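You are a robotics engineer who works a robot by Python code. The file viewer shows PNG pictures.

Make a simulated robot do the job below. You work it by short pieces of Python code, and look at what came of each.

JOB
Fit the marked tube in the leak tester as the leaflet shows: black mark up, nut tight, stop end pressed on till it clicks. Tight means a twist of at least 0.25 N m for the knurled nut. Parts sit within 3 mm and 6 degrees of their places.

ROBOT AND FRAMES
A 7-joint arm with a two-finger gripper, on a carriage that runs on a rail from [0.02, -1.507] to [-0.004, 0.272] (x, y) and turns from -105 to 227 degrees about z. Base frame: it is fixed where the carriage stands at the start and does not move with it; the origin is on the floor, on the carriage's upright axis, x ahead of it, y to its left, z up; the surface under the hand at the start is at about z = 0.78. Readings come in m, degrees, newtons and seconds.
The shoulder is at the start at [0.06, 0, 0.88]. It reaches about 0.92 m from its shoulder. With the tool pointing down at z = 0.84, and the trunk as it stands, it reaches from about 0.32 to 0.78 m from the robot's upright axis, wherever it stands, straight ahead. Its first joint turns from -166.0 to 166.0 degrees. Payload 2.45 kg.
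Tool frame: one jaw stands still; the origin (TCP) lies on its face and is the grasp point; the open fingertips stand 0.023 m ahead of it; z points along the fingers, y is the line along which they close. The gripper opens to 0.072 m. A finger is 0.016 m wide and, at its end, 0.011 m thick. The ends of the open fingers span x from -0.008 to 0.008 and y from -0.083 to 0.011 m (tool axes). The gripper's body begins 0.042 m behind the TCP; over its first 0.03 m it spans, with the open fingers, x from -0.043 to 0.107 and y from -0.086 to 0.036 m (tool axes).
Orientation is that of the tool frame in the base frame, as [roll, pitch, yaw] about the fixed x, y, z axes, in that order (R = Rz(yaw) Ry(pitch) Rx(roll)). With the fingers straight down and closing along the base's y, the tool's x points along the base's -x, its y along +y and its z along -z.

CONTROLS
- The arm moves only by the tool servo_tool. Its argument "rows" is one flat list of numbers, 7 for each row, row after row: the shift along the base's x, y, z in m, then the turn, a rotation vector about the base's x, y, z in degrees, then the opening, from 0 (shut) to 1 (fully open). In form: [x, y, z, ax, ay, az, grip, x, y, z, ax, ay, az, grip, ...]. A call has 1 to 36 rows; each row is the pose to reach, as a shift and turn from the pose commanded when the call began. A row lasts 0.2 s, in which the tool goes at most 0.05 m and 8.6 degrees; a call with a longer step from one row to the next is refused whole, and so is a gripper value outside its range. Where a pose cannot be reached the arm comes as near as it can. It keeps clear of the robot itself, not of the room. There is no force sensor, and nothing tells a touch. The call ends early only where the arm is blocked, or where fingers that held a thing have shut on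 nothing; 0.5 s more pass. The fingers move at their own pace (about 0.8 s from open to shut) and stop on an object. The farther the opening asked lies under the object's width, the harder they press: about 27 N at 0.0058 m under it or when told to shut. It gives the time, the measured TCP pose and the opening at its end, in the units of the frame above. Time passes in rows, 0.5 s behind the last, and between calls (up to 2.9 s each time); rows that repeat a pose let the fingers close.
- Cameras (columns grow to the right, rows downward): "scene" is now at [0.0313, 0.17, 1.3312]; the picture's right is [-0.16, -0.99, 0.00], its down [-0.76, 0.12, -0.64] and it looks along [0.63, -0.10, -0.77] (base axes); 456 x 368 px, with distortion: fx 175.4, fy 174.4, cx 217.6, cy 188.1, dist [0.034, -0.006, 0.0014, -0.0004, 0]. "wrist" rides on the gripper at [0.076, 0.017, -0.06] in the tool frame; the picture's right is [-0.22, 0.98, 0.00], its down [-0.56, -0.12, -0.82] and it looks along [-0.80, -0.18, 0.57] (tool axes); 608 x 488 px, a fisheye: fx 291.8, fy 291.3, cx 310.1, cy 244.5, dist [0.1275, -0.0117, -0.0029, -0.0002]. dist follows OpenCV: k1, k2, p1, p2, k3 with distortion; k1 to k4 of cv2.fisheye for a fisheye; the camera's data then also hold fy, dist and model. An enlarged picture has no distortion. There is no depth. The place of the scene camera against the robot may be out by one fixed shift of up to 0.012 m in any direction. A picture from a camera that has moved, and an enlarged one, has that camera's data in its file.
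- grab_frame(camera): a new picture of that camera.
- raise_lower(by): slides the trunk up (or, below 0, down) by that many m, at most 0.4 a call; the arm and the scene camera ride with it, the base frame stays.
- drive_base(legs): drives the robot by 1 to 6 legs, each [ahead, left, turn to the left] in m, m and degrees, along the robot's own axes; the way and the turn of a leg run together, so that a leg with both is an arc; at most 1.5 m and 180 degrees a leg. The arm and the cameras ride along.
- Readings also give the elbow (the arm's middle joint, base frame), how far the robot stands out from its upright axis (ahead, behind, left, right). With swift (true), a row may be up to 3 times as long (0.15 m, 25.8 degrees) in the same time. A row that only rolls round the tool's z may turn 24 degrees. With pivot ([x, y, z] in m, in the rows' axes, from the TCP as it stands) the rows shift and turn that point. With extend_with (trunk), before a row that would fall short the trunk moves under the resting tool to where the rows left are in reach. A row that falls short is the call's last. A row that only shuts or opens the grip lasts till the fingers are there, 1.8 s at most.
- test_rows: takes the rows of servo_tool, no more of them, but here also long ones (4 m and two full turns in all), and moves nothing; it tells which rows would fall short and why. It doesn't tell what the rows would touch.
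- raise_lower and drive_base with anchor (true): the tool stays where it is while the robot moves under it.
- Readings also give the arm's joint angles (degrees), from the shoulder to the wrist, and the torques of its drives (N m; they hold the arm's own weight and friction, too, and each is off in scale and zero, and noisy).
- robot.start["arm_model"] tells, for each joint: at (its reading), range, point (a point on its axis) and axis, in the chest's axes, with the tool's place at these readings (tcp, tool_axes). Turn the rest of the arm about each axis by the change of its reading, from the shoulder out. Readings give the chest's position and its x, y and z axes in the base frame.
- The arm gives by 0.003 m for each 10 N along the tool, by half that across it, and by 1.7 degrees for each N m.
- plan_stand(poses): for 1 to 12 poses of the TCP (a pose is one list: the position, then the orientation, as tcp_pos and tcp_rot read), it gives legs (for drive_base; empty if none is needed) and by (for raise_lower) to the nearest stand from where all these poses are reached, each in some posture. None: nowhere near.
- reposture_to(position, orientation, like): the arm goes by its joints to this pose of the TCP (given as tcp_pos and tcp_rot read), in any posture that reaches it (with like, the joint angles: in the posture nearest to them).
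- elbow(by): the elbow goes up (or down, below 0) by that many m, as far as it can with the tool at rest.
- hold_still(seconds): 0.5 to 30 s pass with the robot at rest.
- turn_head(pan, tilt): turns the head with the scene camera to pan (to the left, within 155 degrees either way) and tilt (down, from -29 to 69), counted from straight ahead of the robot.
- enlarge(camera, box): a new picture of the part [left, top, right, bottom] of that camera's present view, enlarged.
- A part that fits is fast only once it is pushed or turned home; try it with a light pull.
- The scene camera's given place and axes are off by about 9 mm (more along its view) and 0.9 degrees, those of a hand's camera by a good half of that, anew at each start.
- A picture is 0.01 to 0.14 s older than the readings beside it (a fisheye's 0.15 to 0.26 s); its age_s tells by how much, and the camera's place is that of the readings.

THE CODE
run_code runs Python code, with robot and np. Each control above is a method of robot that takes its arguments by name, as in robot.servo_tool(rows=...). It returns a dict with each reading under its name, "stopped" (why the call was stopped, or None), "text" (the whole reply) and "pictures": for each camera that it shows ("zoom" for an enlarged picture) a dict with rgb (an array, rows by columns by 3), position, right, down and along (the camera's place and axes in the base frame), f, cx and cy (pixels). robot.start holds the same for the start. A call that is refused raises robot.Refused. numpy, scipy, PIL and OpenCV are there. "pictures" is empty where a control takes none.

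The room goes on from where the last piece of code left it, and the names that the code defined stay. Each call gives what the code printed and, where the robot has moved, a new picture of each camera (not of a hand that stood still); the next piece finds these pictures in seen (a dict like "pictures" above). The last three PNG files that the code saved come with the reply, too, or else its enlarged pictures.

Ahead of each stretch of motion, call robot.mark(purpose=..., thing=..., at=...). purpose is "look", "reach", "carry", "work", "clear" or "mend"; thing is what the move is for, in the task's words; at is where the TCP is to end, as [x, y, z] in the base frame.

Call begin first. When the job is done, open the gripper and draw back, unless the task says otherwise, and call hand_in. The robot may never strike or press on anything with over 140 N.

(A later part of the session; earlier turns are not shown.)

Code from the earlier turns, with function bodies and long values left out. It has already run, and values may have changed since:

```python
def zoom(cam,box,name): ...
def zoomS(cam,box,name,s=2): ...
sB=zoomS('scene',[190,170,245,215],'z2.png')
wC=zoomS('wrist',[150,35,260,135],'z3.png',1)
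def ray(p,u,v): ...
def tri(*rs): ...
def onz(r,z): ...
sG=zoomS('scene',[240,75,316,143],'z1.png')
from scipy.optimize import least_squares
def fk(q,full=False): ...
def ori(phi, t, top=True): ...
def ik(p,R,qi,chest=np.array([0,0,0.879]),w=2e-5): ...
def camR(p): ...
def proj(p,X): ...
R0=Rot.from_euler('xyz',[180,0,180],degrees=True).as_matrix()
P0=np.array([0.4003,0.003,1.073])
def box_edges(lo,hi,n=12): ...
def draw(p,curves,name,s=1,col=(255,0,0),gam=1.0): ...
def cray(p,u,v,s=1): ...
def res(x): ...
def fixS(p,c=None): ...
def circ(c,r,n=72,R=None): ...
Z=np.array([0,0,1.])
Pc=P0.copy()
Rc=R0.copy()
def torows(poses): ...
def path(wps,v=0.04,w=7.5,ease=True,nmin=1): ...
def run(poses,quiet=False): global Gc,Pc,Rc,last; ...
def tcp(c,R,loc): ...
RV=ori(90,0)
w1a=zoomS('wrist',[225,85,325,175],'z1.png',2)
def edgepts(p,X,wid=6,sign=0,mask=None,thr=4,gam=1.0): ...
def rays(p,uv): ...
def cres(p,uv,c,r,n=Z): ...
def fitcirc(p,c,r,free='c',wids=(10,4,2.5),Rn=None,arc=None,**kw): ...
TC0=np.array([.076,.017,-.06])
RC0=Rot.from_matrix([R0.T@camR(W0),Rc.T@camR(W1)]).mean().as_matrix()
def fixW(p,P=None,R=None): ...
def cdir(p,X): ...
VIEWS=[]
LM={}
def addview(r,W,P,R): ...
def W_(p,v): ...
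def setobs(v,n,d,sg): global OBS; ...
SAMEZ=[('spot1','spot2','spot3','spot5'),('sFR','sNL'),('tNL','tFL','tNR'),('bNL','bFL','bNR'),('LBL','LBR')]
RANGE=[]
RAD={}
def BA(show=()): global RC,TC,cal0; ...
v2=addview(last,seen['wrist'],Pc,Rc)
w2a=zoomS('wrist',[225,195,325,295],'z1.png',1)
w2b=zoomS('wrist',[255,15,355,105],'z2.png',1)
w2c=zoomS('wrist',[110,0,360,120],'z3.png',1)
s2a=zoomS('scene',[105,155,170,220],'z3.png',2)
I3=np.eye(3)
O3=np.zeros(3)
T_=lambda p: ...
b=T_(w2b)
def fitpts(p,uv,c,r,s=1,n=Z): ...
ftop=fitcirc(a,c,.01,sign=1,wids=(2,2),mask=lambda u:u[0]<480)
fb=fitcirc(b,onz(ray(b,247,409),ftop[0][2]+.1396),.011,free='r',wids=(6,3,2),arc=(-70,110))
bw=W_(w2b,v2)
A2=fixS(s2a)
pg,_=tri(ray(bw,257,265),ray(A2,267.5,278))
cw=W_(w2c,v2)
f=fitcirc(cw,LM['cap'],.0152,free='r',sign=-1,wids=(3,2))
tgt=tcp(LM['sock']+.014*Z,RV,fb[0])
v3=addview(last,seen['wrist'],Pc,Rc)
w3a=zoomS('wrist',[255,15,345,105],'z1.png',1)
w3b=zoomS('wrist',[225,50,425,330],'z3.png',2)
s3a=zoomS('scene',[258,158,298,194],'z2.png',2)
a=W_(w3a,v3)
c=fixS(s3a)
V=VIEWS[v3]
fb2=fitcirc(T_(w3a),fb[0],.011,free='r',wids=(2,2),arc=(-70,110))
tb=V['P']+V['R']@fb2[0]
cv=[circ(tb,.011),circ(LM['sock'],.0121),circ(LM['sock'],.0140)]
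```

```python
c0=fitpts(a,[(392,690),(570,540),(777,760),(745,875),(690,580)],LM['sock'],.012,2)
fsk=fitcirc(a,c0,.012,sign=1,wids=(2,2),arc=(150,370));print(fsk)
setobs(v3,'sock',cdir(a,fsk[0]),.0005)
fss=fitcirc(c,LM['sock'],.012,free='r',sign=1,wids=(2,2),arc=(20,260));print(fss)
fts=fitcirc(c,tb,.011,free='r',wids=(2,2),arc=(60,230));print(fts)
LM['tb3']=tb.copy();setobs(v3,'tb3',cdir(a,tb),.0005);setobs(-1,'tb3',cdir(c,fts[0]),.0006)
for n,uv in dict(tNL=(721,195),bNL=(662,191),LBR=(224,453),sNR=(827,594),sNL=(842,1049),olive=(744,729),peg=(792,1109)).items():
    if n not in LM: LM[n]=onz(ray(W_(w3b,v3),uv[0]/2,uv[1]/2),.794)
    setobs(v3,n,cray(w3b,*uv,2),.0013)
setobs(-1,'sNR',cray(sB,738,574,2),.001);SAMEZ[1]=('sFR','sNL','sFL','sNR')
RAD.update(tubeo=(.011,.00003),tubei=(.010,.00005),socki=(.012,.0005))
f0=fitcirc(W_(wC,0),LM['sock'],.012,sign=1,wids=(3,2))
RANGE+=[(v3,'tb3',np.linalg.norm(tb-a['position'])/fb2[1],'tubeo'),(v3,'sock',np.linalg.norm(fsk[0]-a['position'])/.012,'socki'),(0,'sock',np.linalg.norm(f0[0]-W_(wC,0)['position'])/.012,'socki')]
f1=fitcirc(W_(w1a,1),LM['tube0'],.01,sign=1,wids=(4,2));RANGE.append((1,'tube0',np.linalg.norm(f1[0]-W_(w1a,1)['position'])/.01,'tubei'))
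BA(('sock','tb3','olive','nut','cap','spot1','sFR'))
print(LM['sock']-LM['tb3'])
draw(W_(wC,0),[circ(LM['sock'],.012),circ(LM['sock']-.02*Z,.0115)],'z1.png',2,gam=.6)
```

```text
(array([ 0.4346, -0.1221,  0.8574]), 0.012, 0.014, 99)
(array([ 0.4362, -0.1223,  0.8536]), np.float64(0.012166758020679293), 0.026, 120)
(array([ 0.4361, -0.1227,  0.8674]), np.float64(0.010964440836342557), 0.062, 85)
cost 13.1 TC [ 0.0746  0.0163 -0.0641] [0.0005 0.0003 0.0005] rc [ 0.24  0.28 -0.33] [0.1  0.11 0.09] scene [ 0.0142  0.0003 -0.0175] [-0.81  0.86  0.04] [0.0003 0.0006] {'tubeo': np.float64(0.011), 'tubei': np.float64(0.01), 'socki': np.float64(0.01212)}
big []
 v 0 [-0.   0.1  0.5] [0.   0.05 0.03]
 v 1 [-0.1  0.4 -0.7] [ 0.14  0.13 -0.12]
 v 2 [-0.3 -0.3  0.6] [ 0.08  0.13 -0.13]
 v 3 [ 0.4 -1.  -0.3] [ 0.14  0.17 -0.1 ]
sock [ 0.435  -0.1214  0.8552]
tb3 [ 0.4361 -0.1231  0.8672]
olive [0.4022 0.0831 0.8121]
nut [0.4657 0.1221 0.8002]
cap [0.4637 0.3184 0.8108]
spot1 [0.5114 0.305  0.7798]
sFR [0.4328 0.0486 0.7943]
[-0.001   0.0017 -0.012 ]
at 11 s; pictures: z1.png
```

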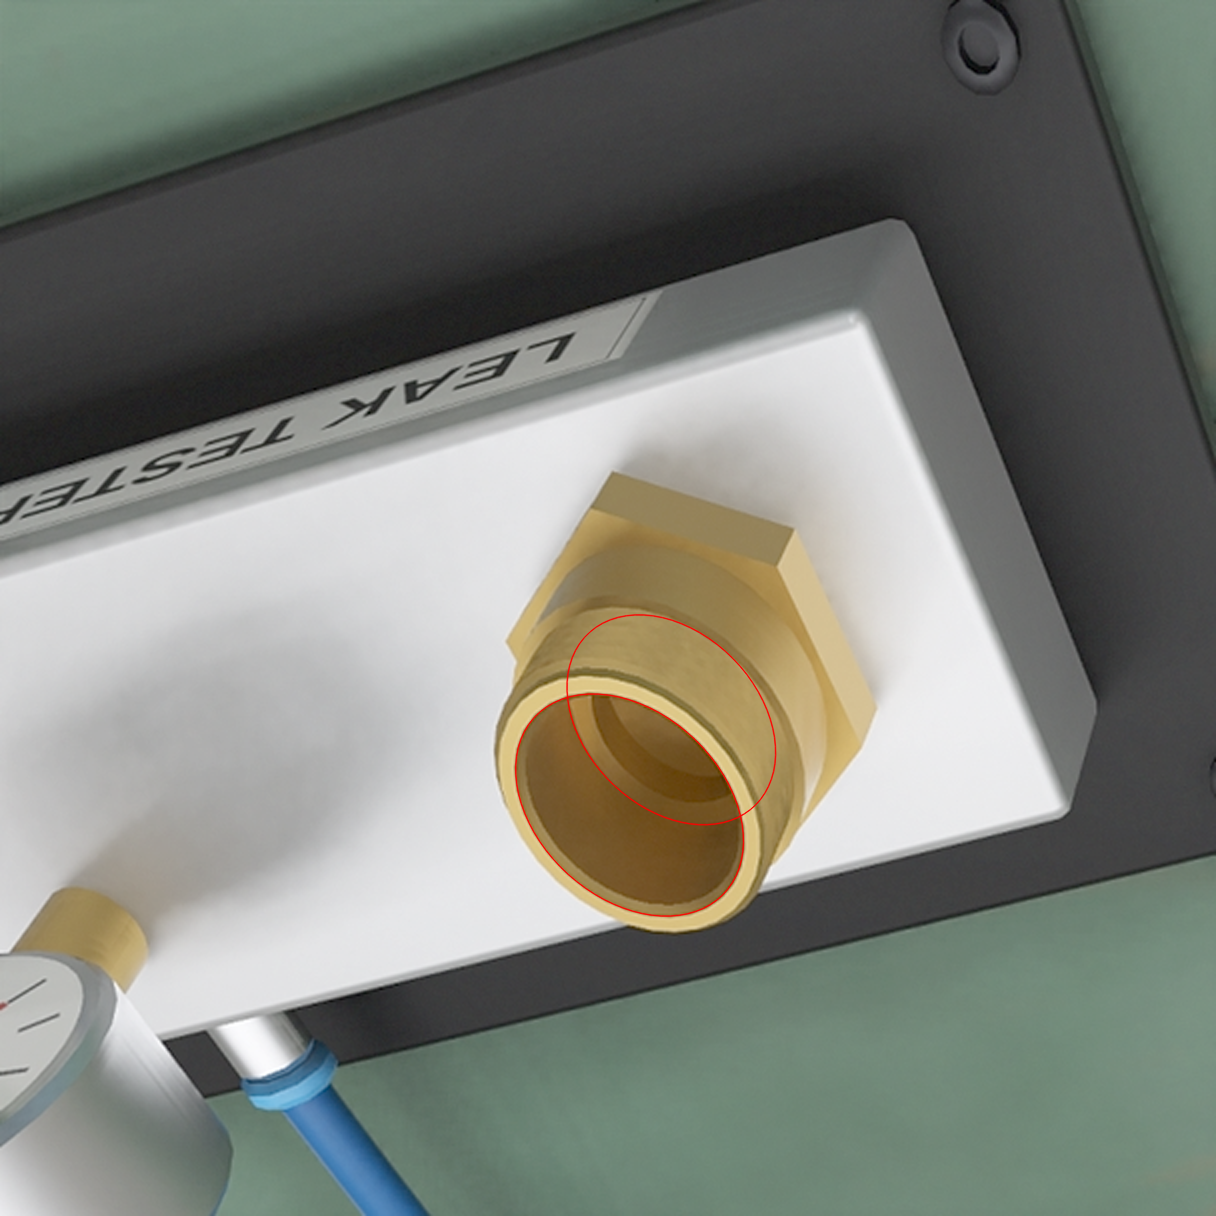

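```python
d=LM['sock']-LM['tb3'];e=Pc+d
robot.mark(purpose='carry',thing='marked tube',at=(e-.022*Z).tolist())
r=run(path([(e+.004*Z,RV,0),(e-.003*Z,RV,0,.0025),(e-.022*Z,RV,0)],v=.005))
v4=addview(last,robot.grab_frame(camera='wrist')['pictures']['wrist'],Pc,Rc)
w4a=zoomS('wrist',[255,15,345,105],'z1.png',1)
w4b=zoomS('wrist',[225,195,325,295],'z2.png',1)
print(fitcirc(T_(w4b),ftop[0],.01,sign=1,wids=(4,2),mask=lambda u:u[0]<480))
s4a=zoomS('scene',[258,130,318,194],'z3.png',2)
```

```text
t 13.1 cmd [ 0.4243 -0.1206  0.9607] err mm [ 0.6 -1.1  1.4] deg [ 0.2  0.2 -0.2] grip 0.021
  q [17.5, 6.9, -0.9, 114.0, -19.0, 69.7, -127.5] tau [0.11, -12.22, 0.18, -8.44, 0.16, -0.18, 0.09] chest [0.0006, -0.0005, 0.8793]
view 4 read [ 0.6 -1.1  1.4] [ 0.2  0.2 -0.2] cam [-0.4 -0.6  1. ] [0.23 0.24 0.  ] fk [ 0.8 -0.4  1.8] [ 0.13  0.18 -0.2 ]
(array([-0.0003, -0.0111, -0.0126]), 0.01, 0.014, 151)
at 13 s; pictures: scene, wrist, z1.png, z2.png, z3.png
```

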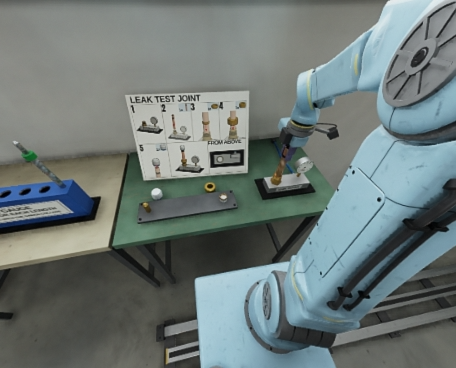

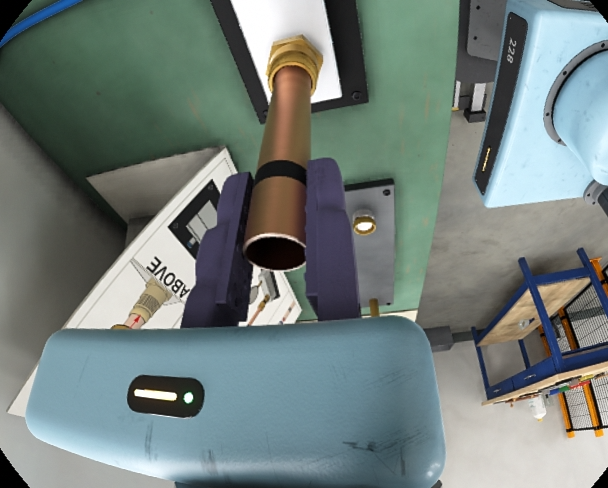

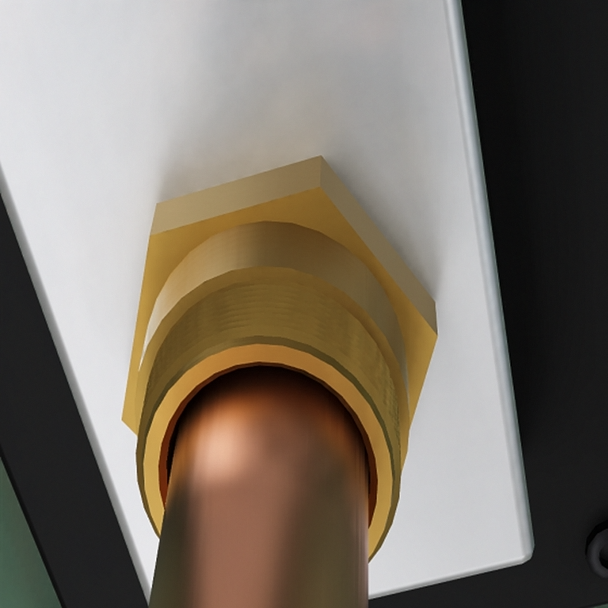

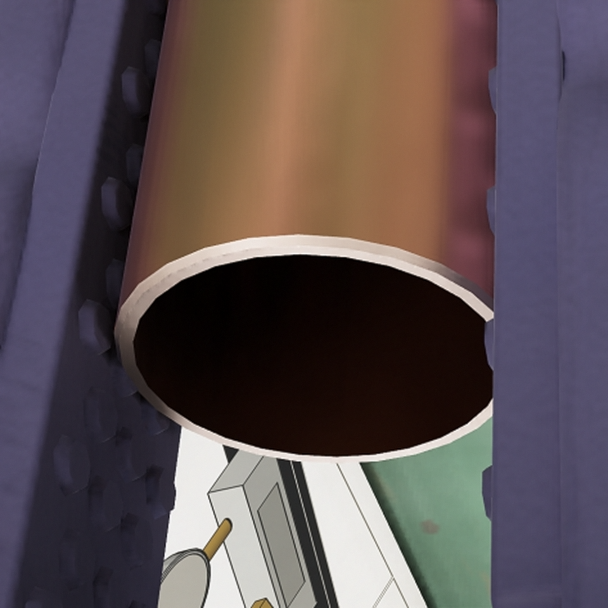

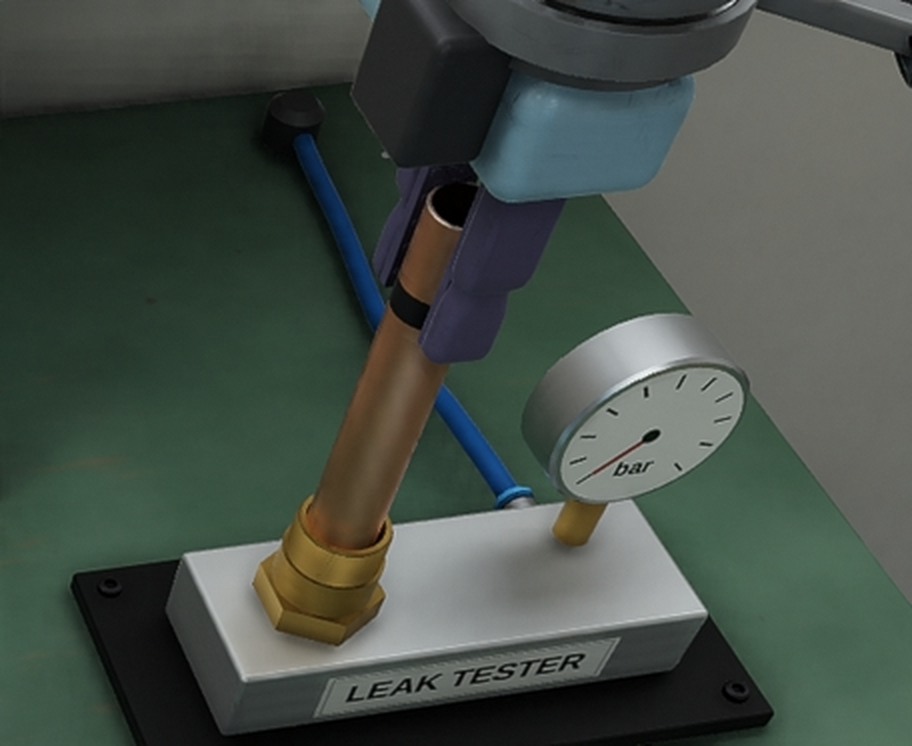

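```python
a=W_(w4a,v4);V=VIEWS[v4]
f=fitcirc(a,LM['sock'],.01212,sign=1,wids=(5,2,2),arc=(170,350));print(f)
st=V['R'].T@(f[0]-V['P']);print('socket in tool',st,'tube above socket',st[2]+.0126)
f2=fitcirc(a,LM['sock'],.01212,free='r',sign=1,wids=(5,2,2),arc=(170,350));print(f2,V['R'].T@(f2[0]-V['P']))
c=fixS(s4a);TT=LM['sock']+.12*Z
draw(c,[circ(TT,.01),circ(TT-.025*Z,.011)]+[e@V['R'].T+V['P'] for e in box_edges([-.043,-.012,-.08],[-.02,.024,-.044])],'z1.png',2)
s4b=zoomS('scene',[280,95,350,145],'z2.png',2)
cb=[(e@RC0.T+TC0)@V['R'].T+V['P'] for e in box_edges([-.016,-.016,-.026],[.016,.016,-.002])]
draw(fixS(s4b),cb,'z2.png',2)
draw(fixS(sG),[(e@RC0.T+TC0)@R0.T+P0 for e in box_edges([-.016,-.016,-.026],[.016,.016,-.002])],'z3.png',2)
E=np.vstack(box_edges([-.016,-.016,-.026],[.016,.016,-.002]))@RC0.T+TC0;print(E.min(0),E.max(0))
```

```text
(array([ 0.4346, -0.122 ,  0.8555]), 0.01212, 0.07, 63)
socket in tool [ 0.0011 -0.0106  0.106 ] tube above socket 0.11859340325117712
(array([ 0.4347, -0.1219,  0.8552]), np.float64(0.012137877181423746), 0.069, 63) [ 0.001  -0.0106  0.1063]
[ 0.0652 -0.0003 -0.088 ] [ 0.1092  0.0393 -0.048 ]
at 13 s; pictures: z1.png, z2.png, z3.png
```

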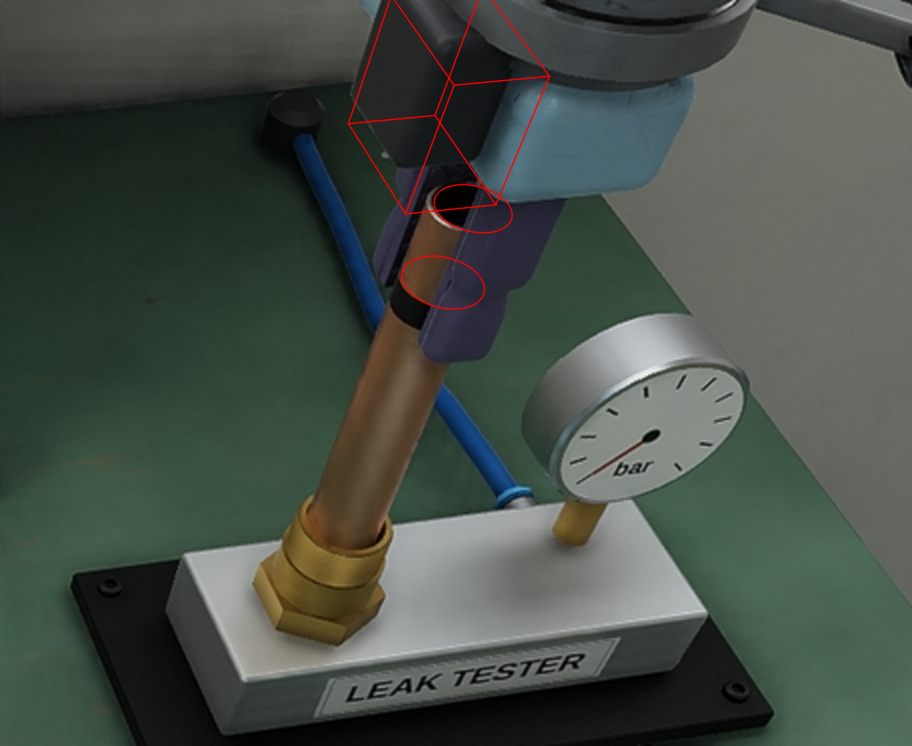

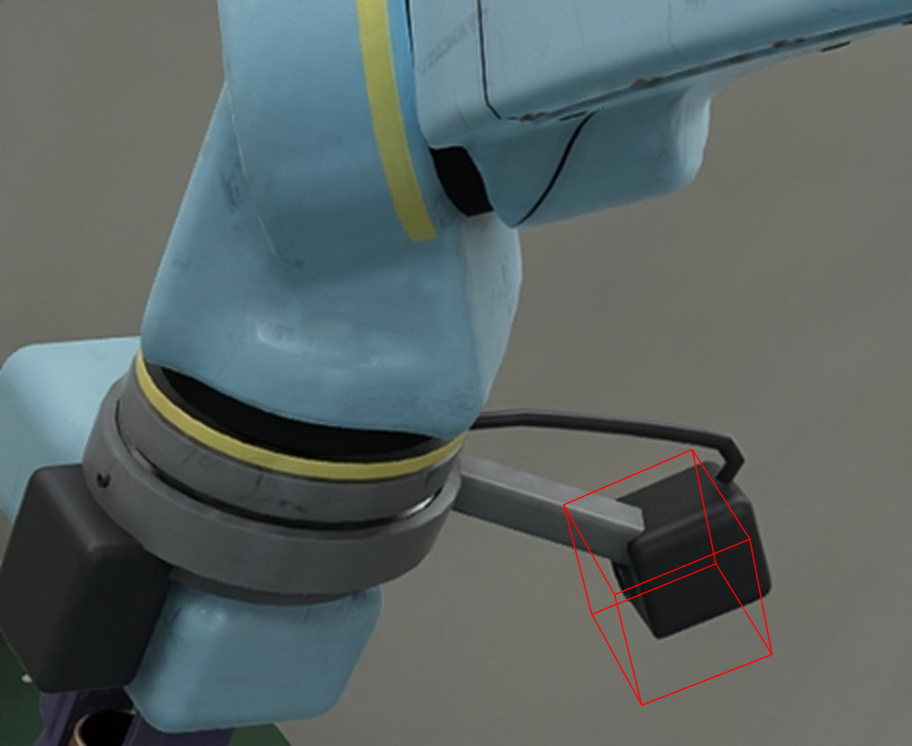

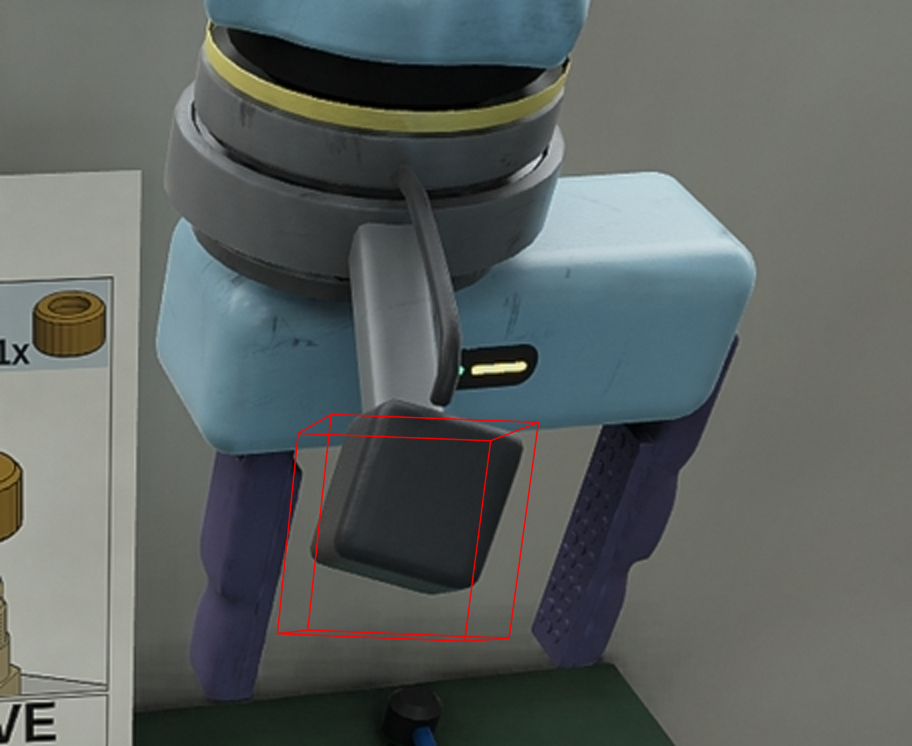

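```python
setobs(v4,'sock',cdir(a,f[0]),.001)
Ro=ori(100,58);lo=np.array([-.004,-.0133,.018]);OC=LM['olive']-.005*Z
robot.mark(purpose='clear',thing='marked tube',at=(Pc+[-.005,.04,.008]).tolist())
p1=Pc.copy()
r=run([(p1+[0,0,.001],RV,.036)],quiet=True)
robot.mark(purpose='reach',thing='olive',at=tcp(OC,Ro,lo).tolist())
pre=tcp(OC+.025*Z,Ro,lo+[0,-.004,0])
ps=path([(p1+[-.004,.006,.003],RV,.038,.012),(p1+[-.006,.04,.006],ori(91,4),.038,.025),(pre+[.005,-.04,.04],ori(98,48),.038),(pre,Ro,.038,.025)],v=.035)
print(len(ps));r=run(ps)
```

```text
t 13.8 cmd [ 0.4243 -0.1206  0.9617] err mm [-0.5 -1.6  0.1] deg [ 0.2  0.2 -0.2] grip 0.0359
13
t 16.8 cmd [0.3829 0.0931 0.845 ] err mm [0.4 0.6 0.7] deg [ 0.13 -0.19  0.04] grip 0.039
  q [-26.9, 27.8, 15.7, 129.3, -81.6, 92.0, -44.3] tau [0.06, -16.57, 0.53, -4.94, -0.27, 0.59, 0.13] chest [0.0007, -0.0005, 0.8793]
at 17 s; pictures: scene, wrist
```

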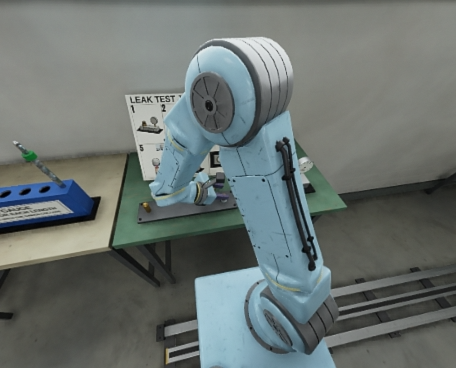

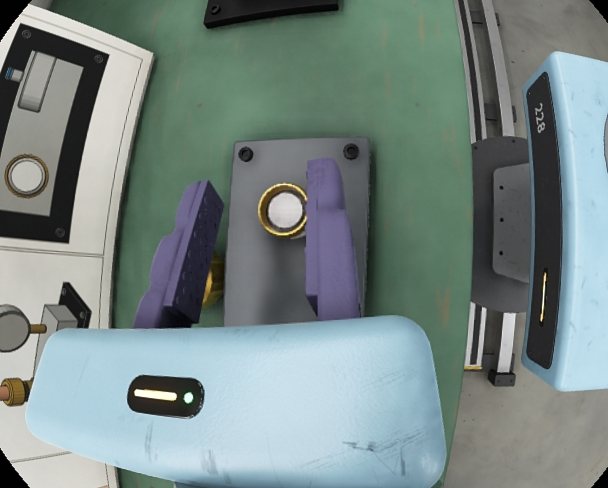

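```python
v5=addview(last,seen['wrist'],Pc,Rc)
w5a=zoomS('wrist',[235,160,335,260],'z1.png',2)
w5b=zoomS('wrist',[130,0,380,200],'z2.png',2)
s5a=zoomS('scene',[180,165,245,220],'z3.png',2)
a=W_(w5a,v5)
draw(a,[circ(LM['olive'],.0115)],'z1.png',2,gam=.8)
```

```text
view 5 read [0.4 0.6 0.7] [ 0.13 -0.19  0.04] cam [-0.1 -0.4 -0.1] [ 0.08 -0.1   0.14] fk [ 0.6 -0.   0.8] [ 0.13 -0.24  0.12]
at 17 s; pictures: z2.png, z3.png, z1.png
```

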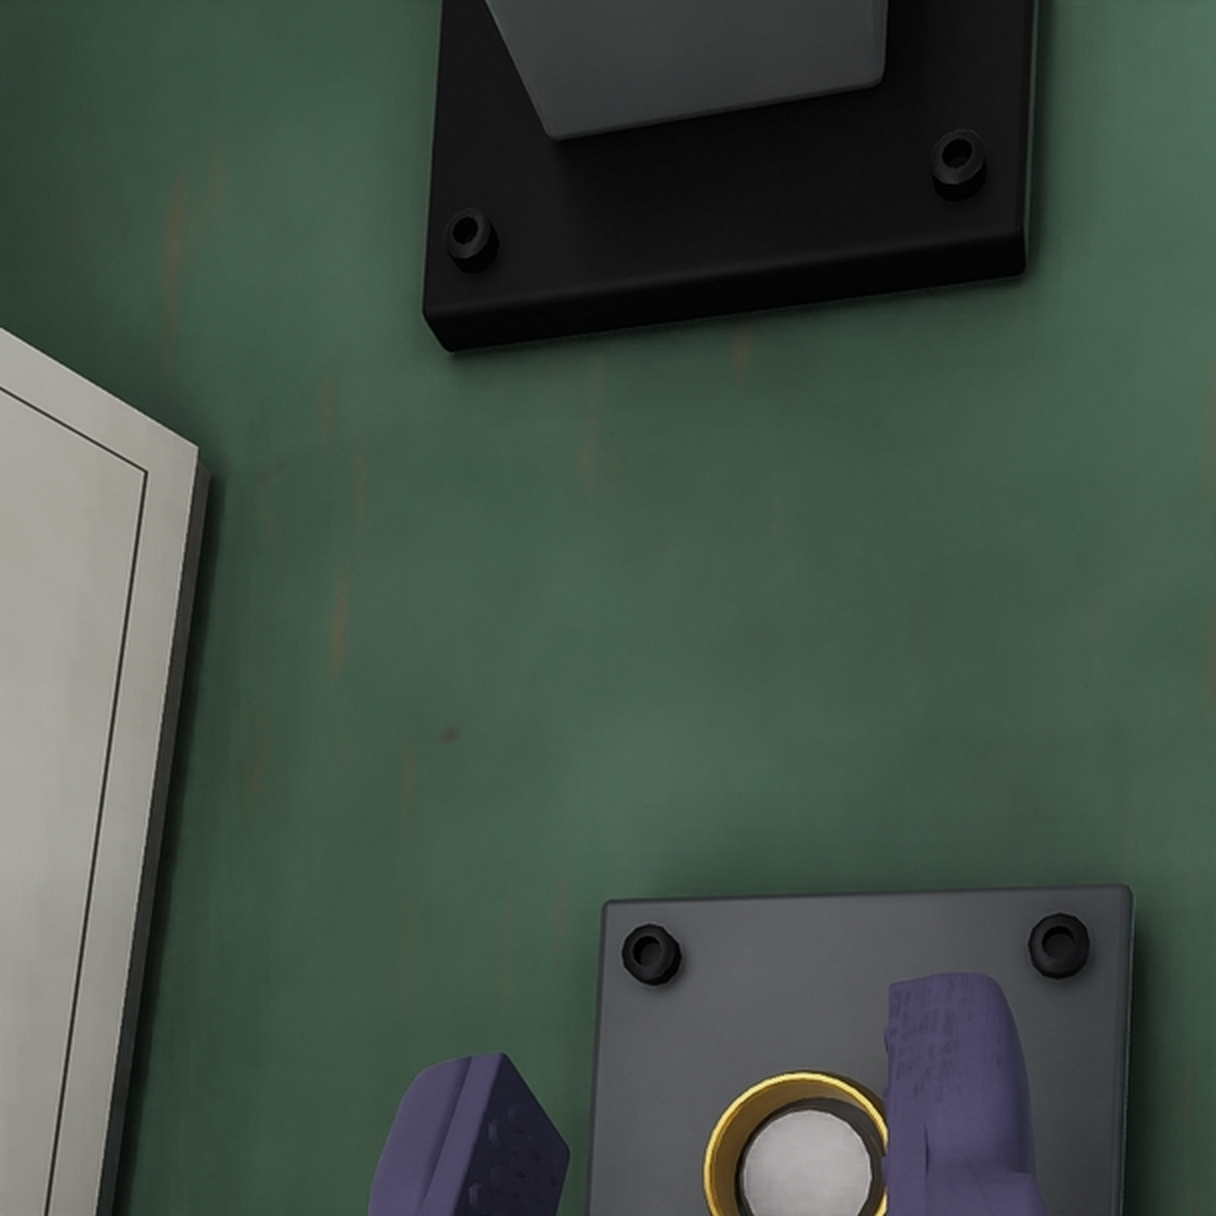

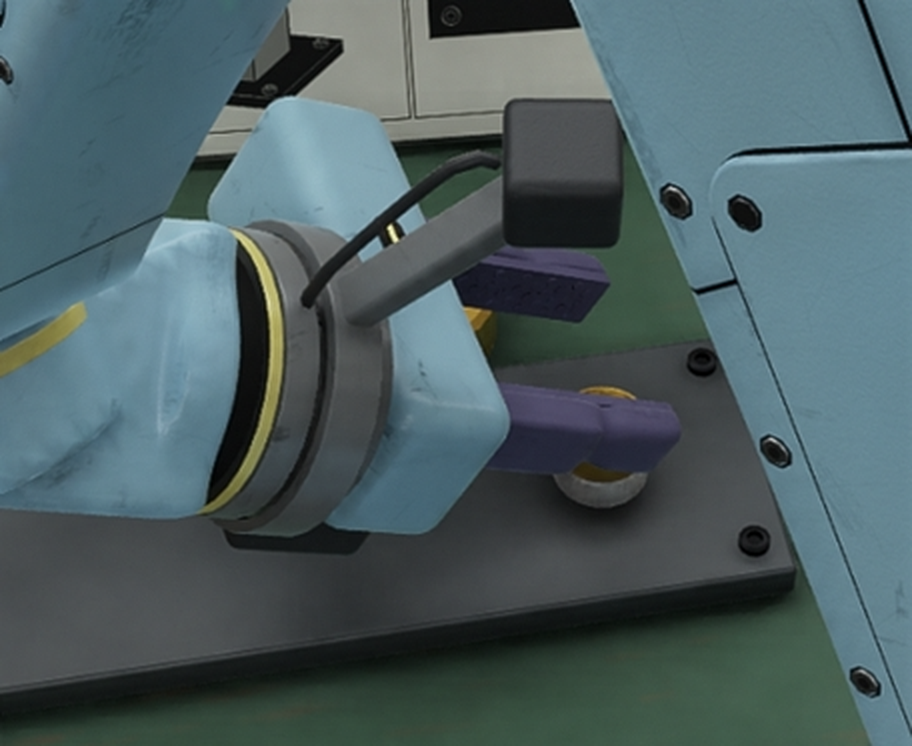

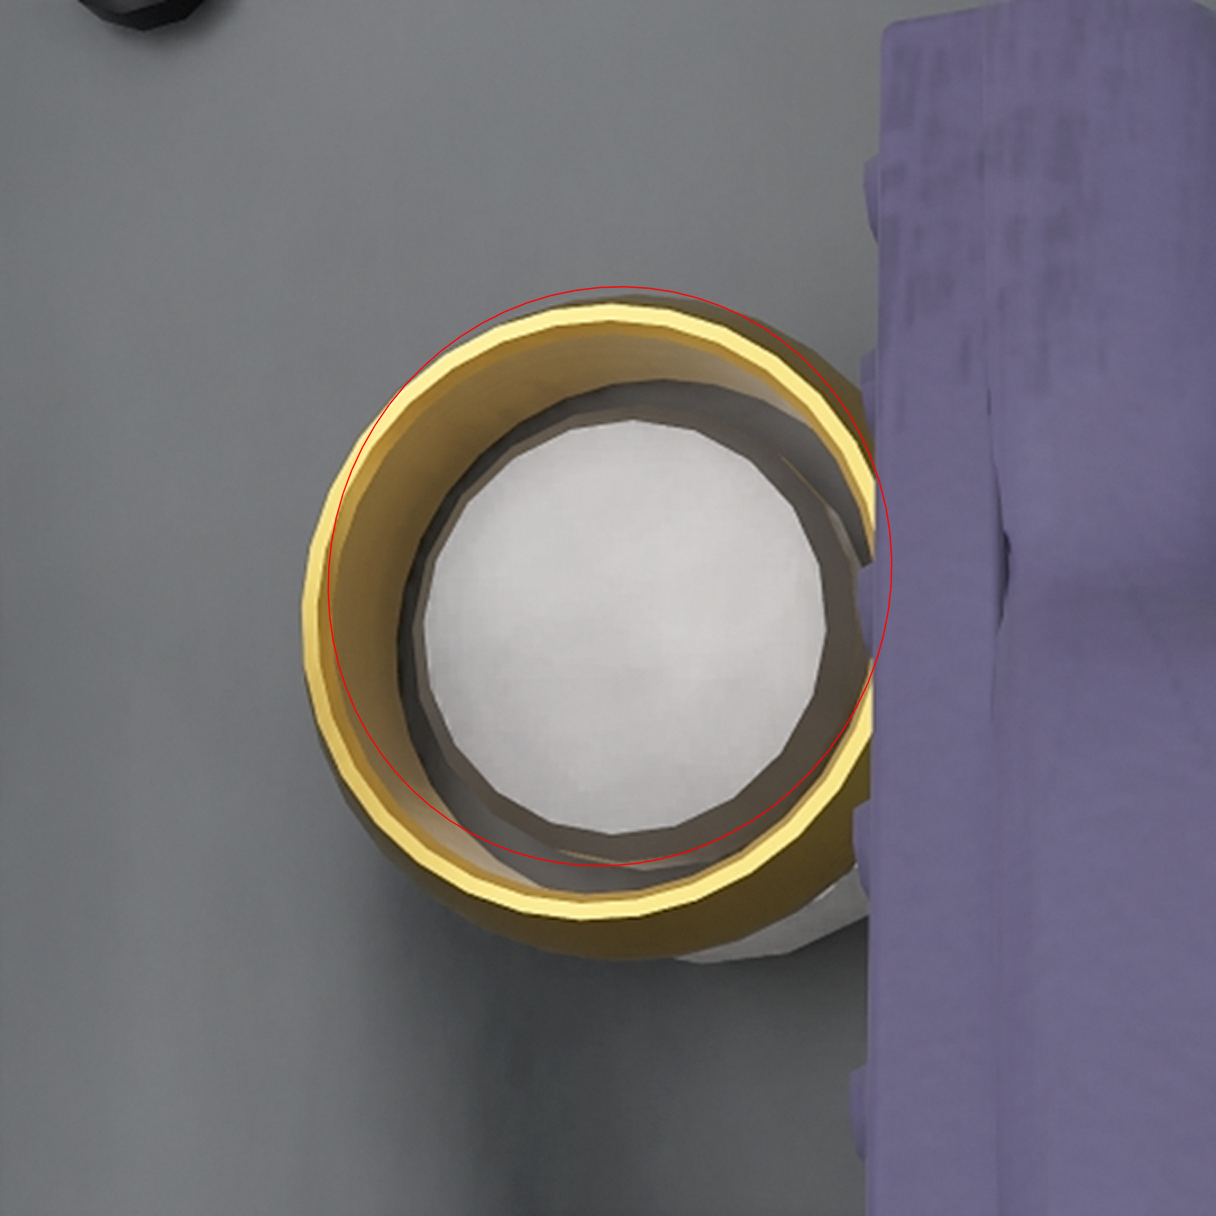

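```python
mk=lambda u:u[0]<428
c0=fitpts(a,[(302,620),(610,303),(600,920),(820,395),(390,830),(820,808)],LM['olive'],.0123,2)
fo=fitcirc(a,c0,.0123,sign=-1,wids=(2,2),mask=mk);print(fo)
setobs(v5,'olive',cdir(a,fo[0]),.0005)
for n,uv in dict(tNL=(957,150),tFL=(465,229),LBR=(147,472),spot3=(449,735),sFR=(648,951),sNR=(1059,941)).items(): setobs(v5,n,cray(w5b,*uv,2),.0013)
BA(('sock','olive','nut','cap','spot3','sFR'))
a=W_(w5a,v5);V=VIEWS[v5]
fo=fitcirc(a,LM['olive'],.0123,free='r',sign=-1,wids=(4,2),mask=mk);print(fo)
print('inner top',fitcirc(a,fo[0],fo[1]-.0007,free='r',sign=1,wids=(2,1.5),mask=mk))
c=fo[0];cv=[circ(c-.001*Z,.01135),circ(c-.01*Z,.01135),circ(c-.005*Z,.0132),circ(c-.010*Z,.0125),circ(c-.02*Z,.0125)]
draw(a,cv,'z1.png',2,gam=.8);draw(fixS(sB),cv[2:],'z2.png',3)
print('centre in tool',V['R'].T@(c-.005*Z-V['P']))
```

```text
(array([0.4028, 0.0843, 0.8109]), 0.0123, 0.016, 150)
cost 18.5 TC [ 0.0743  0.0163 -0.0638] [0.0004 0.0003 0.0004] rc [ 0.27  0.21 -0.3 ] [0.1  0.1  0.08] scene [ 0.0147  0.0008 -0.0172] [-0.89  0.88  0.05] [0.0003 0.0005] {'tubeo': np.float64(0.011), 'tubei': np.float64(0.01), 'socki': np.float64(0.01213)}
big []
 v 0 [0.  0.4 0.3] [0.01 0.07 0.05]
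 v 1 [-0.   0.6 -0.8] [ 0.16  0.13 -0.1 ]
 v 2 [-0.2 -0.1  0.6] [ 0.1   0.12 -0.13]
 v 3 [ 0.3 -1.2 -0.6] [ 0.13  0.2  -0.1 ]
 v 4 [ 0.2 -0.4  0.9] [ 0.15  0.15 -0.1 ]
 v 5 [-0.3 -0.7  0.7] [ 0.06 -0.19  0.04]
sock [ 0.4351 -0.1214  0.8545]
olive [0.4026 0.0834 0.8111]
nut [0.4661 0.1223 0.799 ]
cap [0.4643 0.3189 0.8095]
spot3 [0.4786 0.0057 0.7782]
sFR [0.433  0.0488 0.7932]
(array([0.4027, 0.0834, 0.8111]), np.float64(0.012296184773750846), 0.016, 150)
inner top (array([0.4027, 0.0834, 0.8111]), np.float64(0.011646195397391961), 0.014, 156)
centre in tool [-0.0271 -0.0181  0.0315]
at 17 s; pictures: z1.png, z2.png
```

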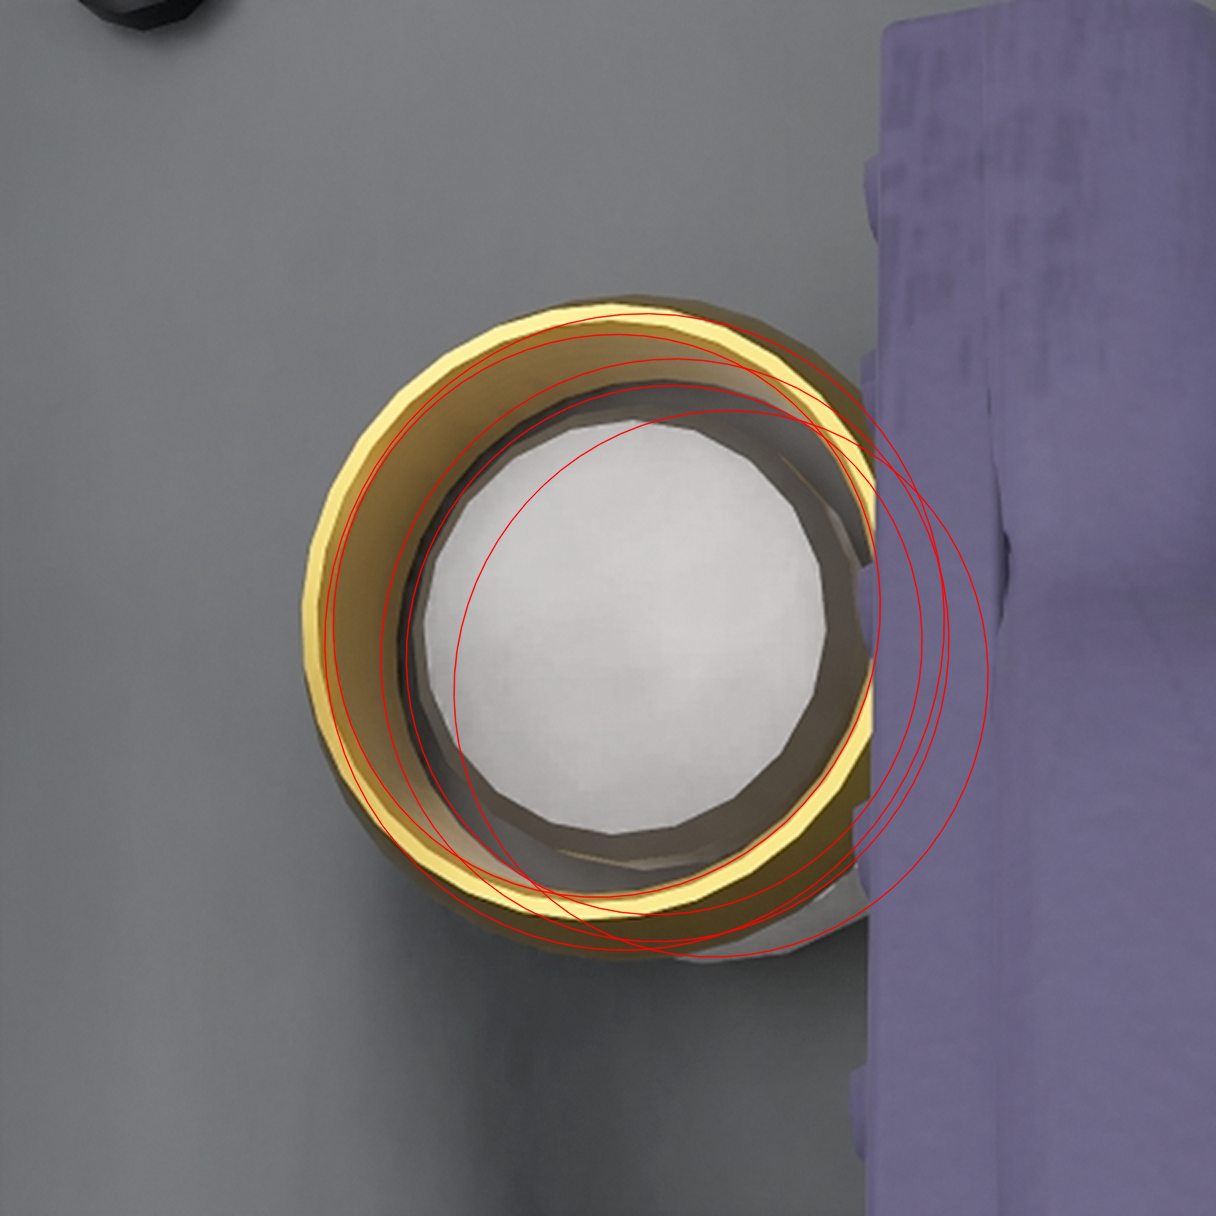

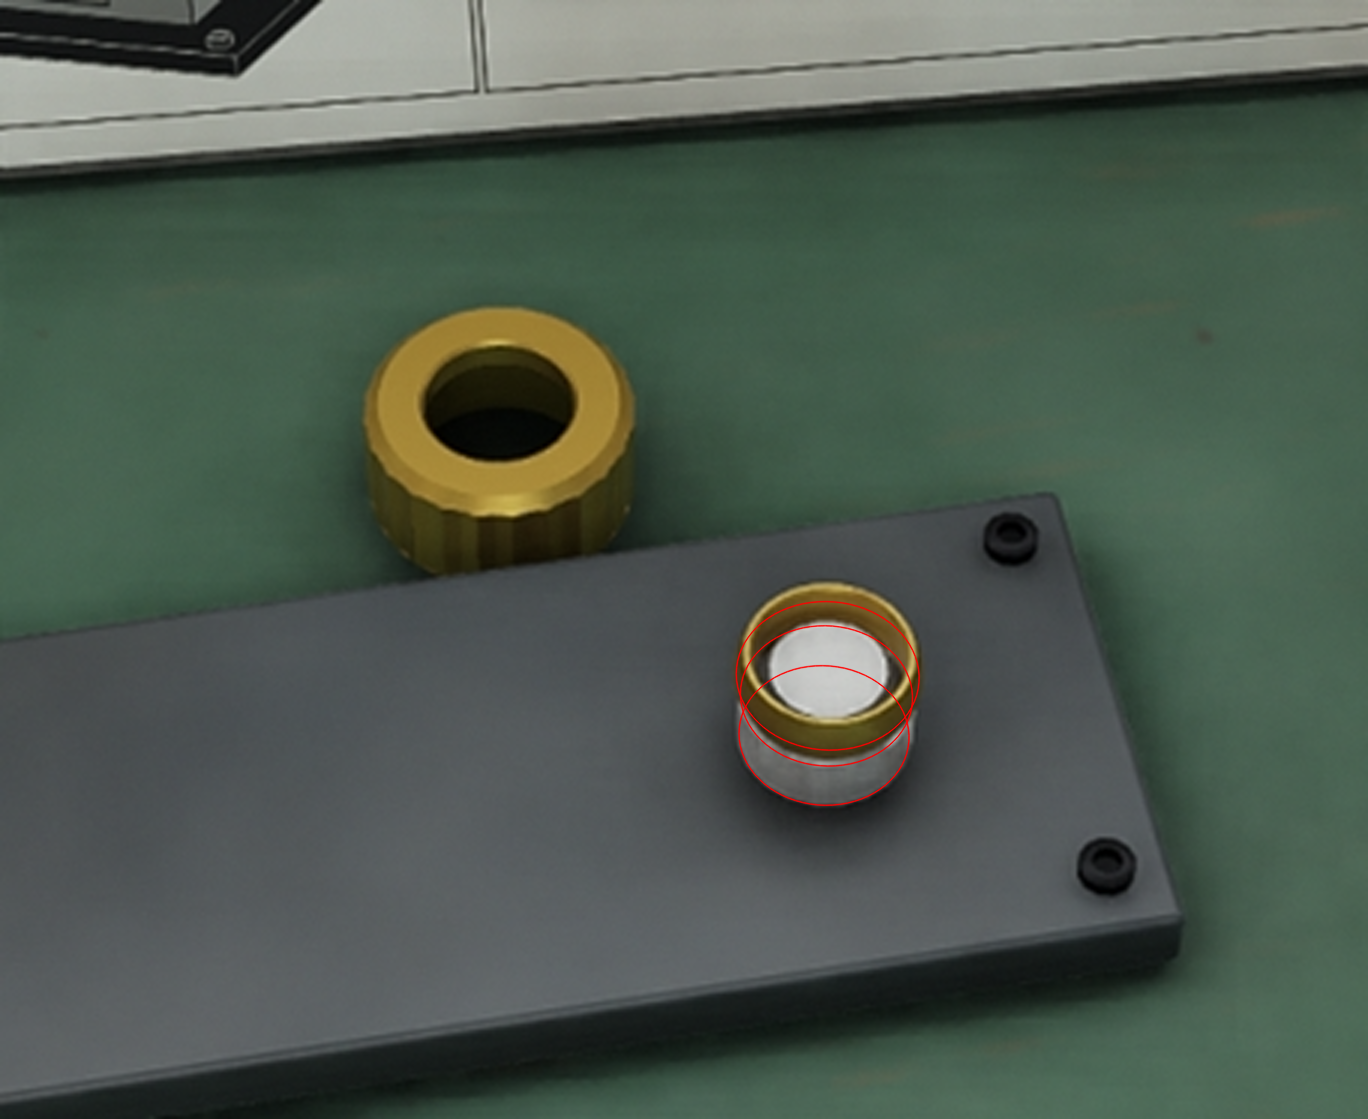

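```python
lo=np.array([-.003,-.0135,.0175]);OC=c-.0045*Z
g=tcp(OC,Ro,lo)-0.7*(V['P']-V['Pc']);yo=Ro[:,1]
robot.mark(purpose='reach',thing='olive',at=g.tolist())
ps=path([(g+.003*yo+.004*Z,Ro,.035),(g,Ro,.033,.005)],v=.012)+[(g,Ro,0.0)]
r=run(ps)
TT=np.r_[LM['sock'][:2],LM['sock'][2]+.119]
if .023<r['grip_width']<.029:
    h=tcp(TT+.0125*Z,Ro,lo)
    robot.mark(purpose='carry',thing='olive',at=tcp(LM['sock']+.008*Z,Ro,lo).tolist())
    r=run(path([(g+.018*Z,Ro,0,.015),(h+[-.008,.05,.008],Ro,0),(h,Ro,0,.022)],v=.035))
```

```text
t 18.5 cmd [0.3873 0.0946 0.8179] err mm [-0.7 -0.3  0.8] deg [ 0.01 -0.05 -0.12] grip 0.0254
  q [-26.9, 32.1, 15.4, 129.0, -82.3, 89.8, -40.0] tau [0.27, -17.24, 0.75, -5.0, -0.74, 0.45, 0.18] chest [0.0005, -0.0005, 0.8793]
t 21.5 cmd [ 0.4195 -0.1106  0.9978] err mm [-0.2  0.2  1.5] deg [-0.08 -0.12 -0.03] grip 0.0254
  q [-8.0, 4.1, -1.1, 127.3, -89.1, 79.5, -76.7] tau [-0.13, -10.56, 0.31, -7.9, -0.89, 0.18, 0.23] chest [0.0006, -0.0005, 0.8793]
at 22 s; pictures: scene, wrist
```

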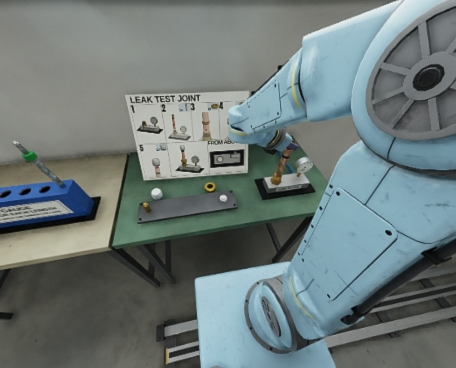

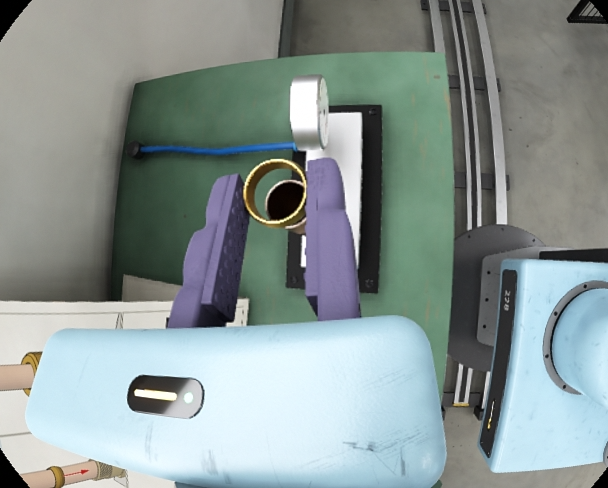

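```python
v6=addview(last,seen['wrist'],Pc,Rc)
w6a=zoomS('wrist',[228,145,328,245],'z1.png',2)
w6b=zoomS('wrist',[230,90,400,310],'z2.png',2)
s6a=zoomS('scene',[262,130,312,190],'z3.png',2)
a=W_(w6a,v6);V=VIEWS[v6]
oc=V['P']+V['R']@lo
draw(a,[circ(oc+.0045*Z,.0123),circ(TT,.01)],'z1.png',2,gam=.8)
```

```text
view 6 read [-0.2  0.2  1.5] [-0.08 -0.12 -0.03] cam [ 0.2 -2.1  1.8] [ 0.01 -0.17  0.07] fk [ 1.2 -0.8  1.7] [ 0.06 -0.16 -0.02]
at 22 s; pictures: z2.png, z3.png, z1.png
```

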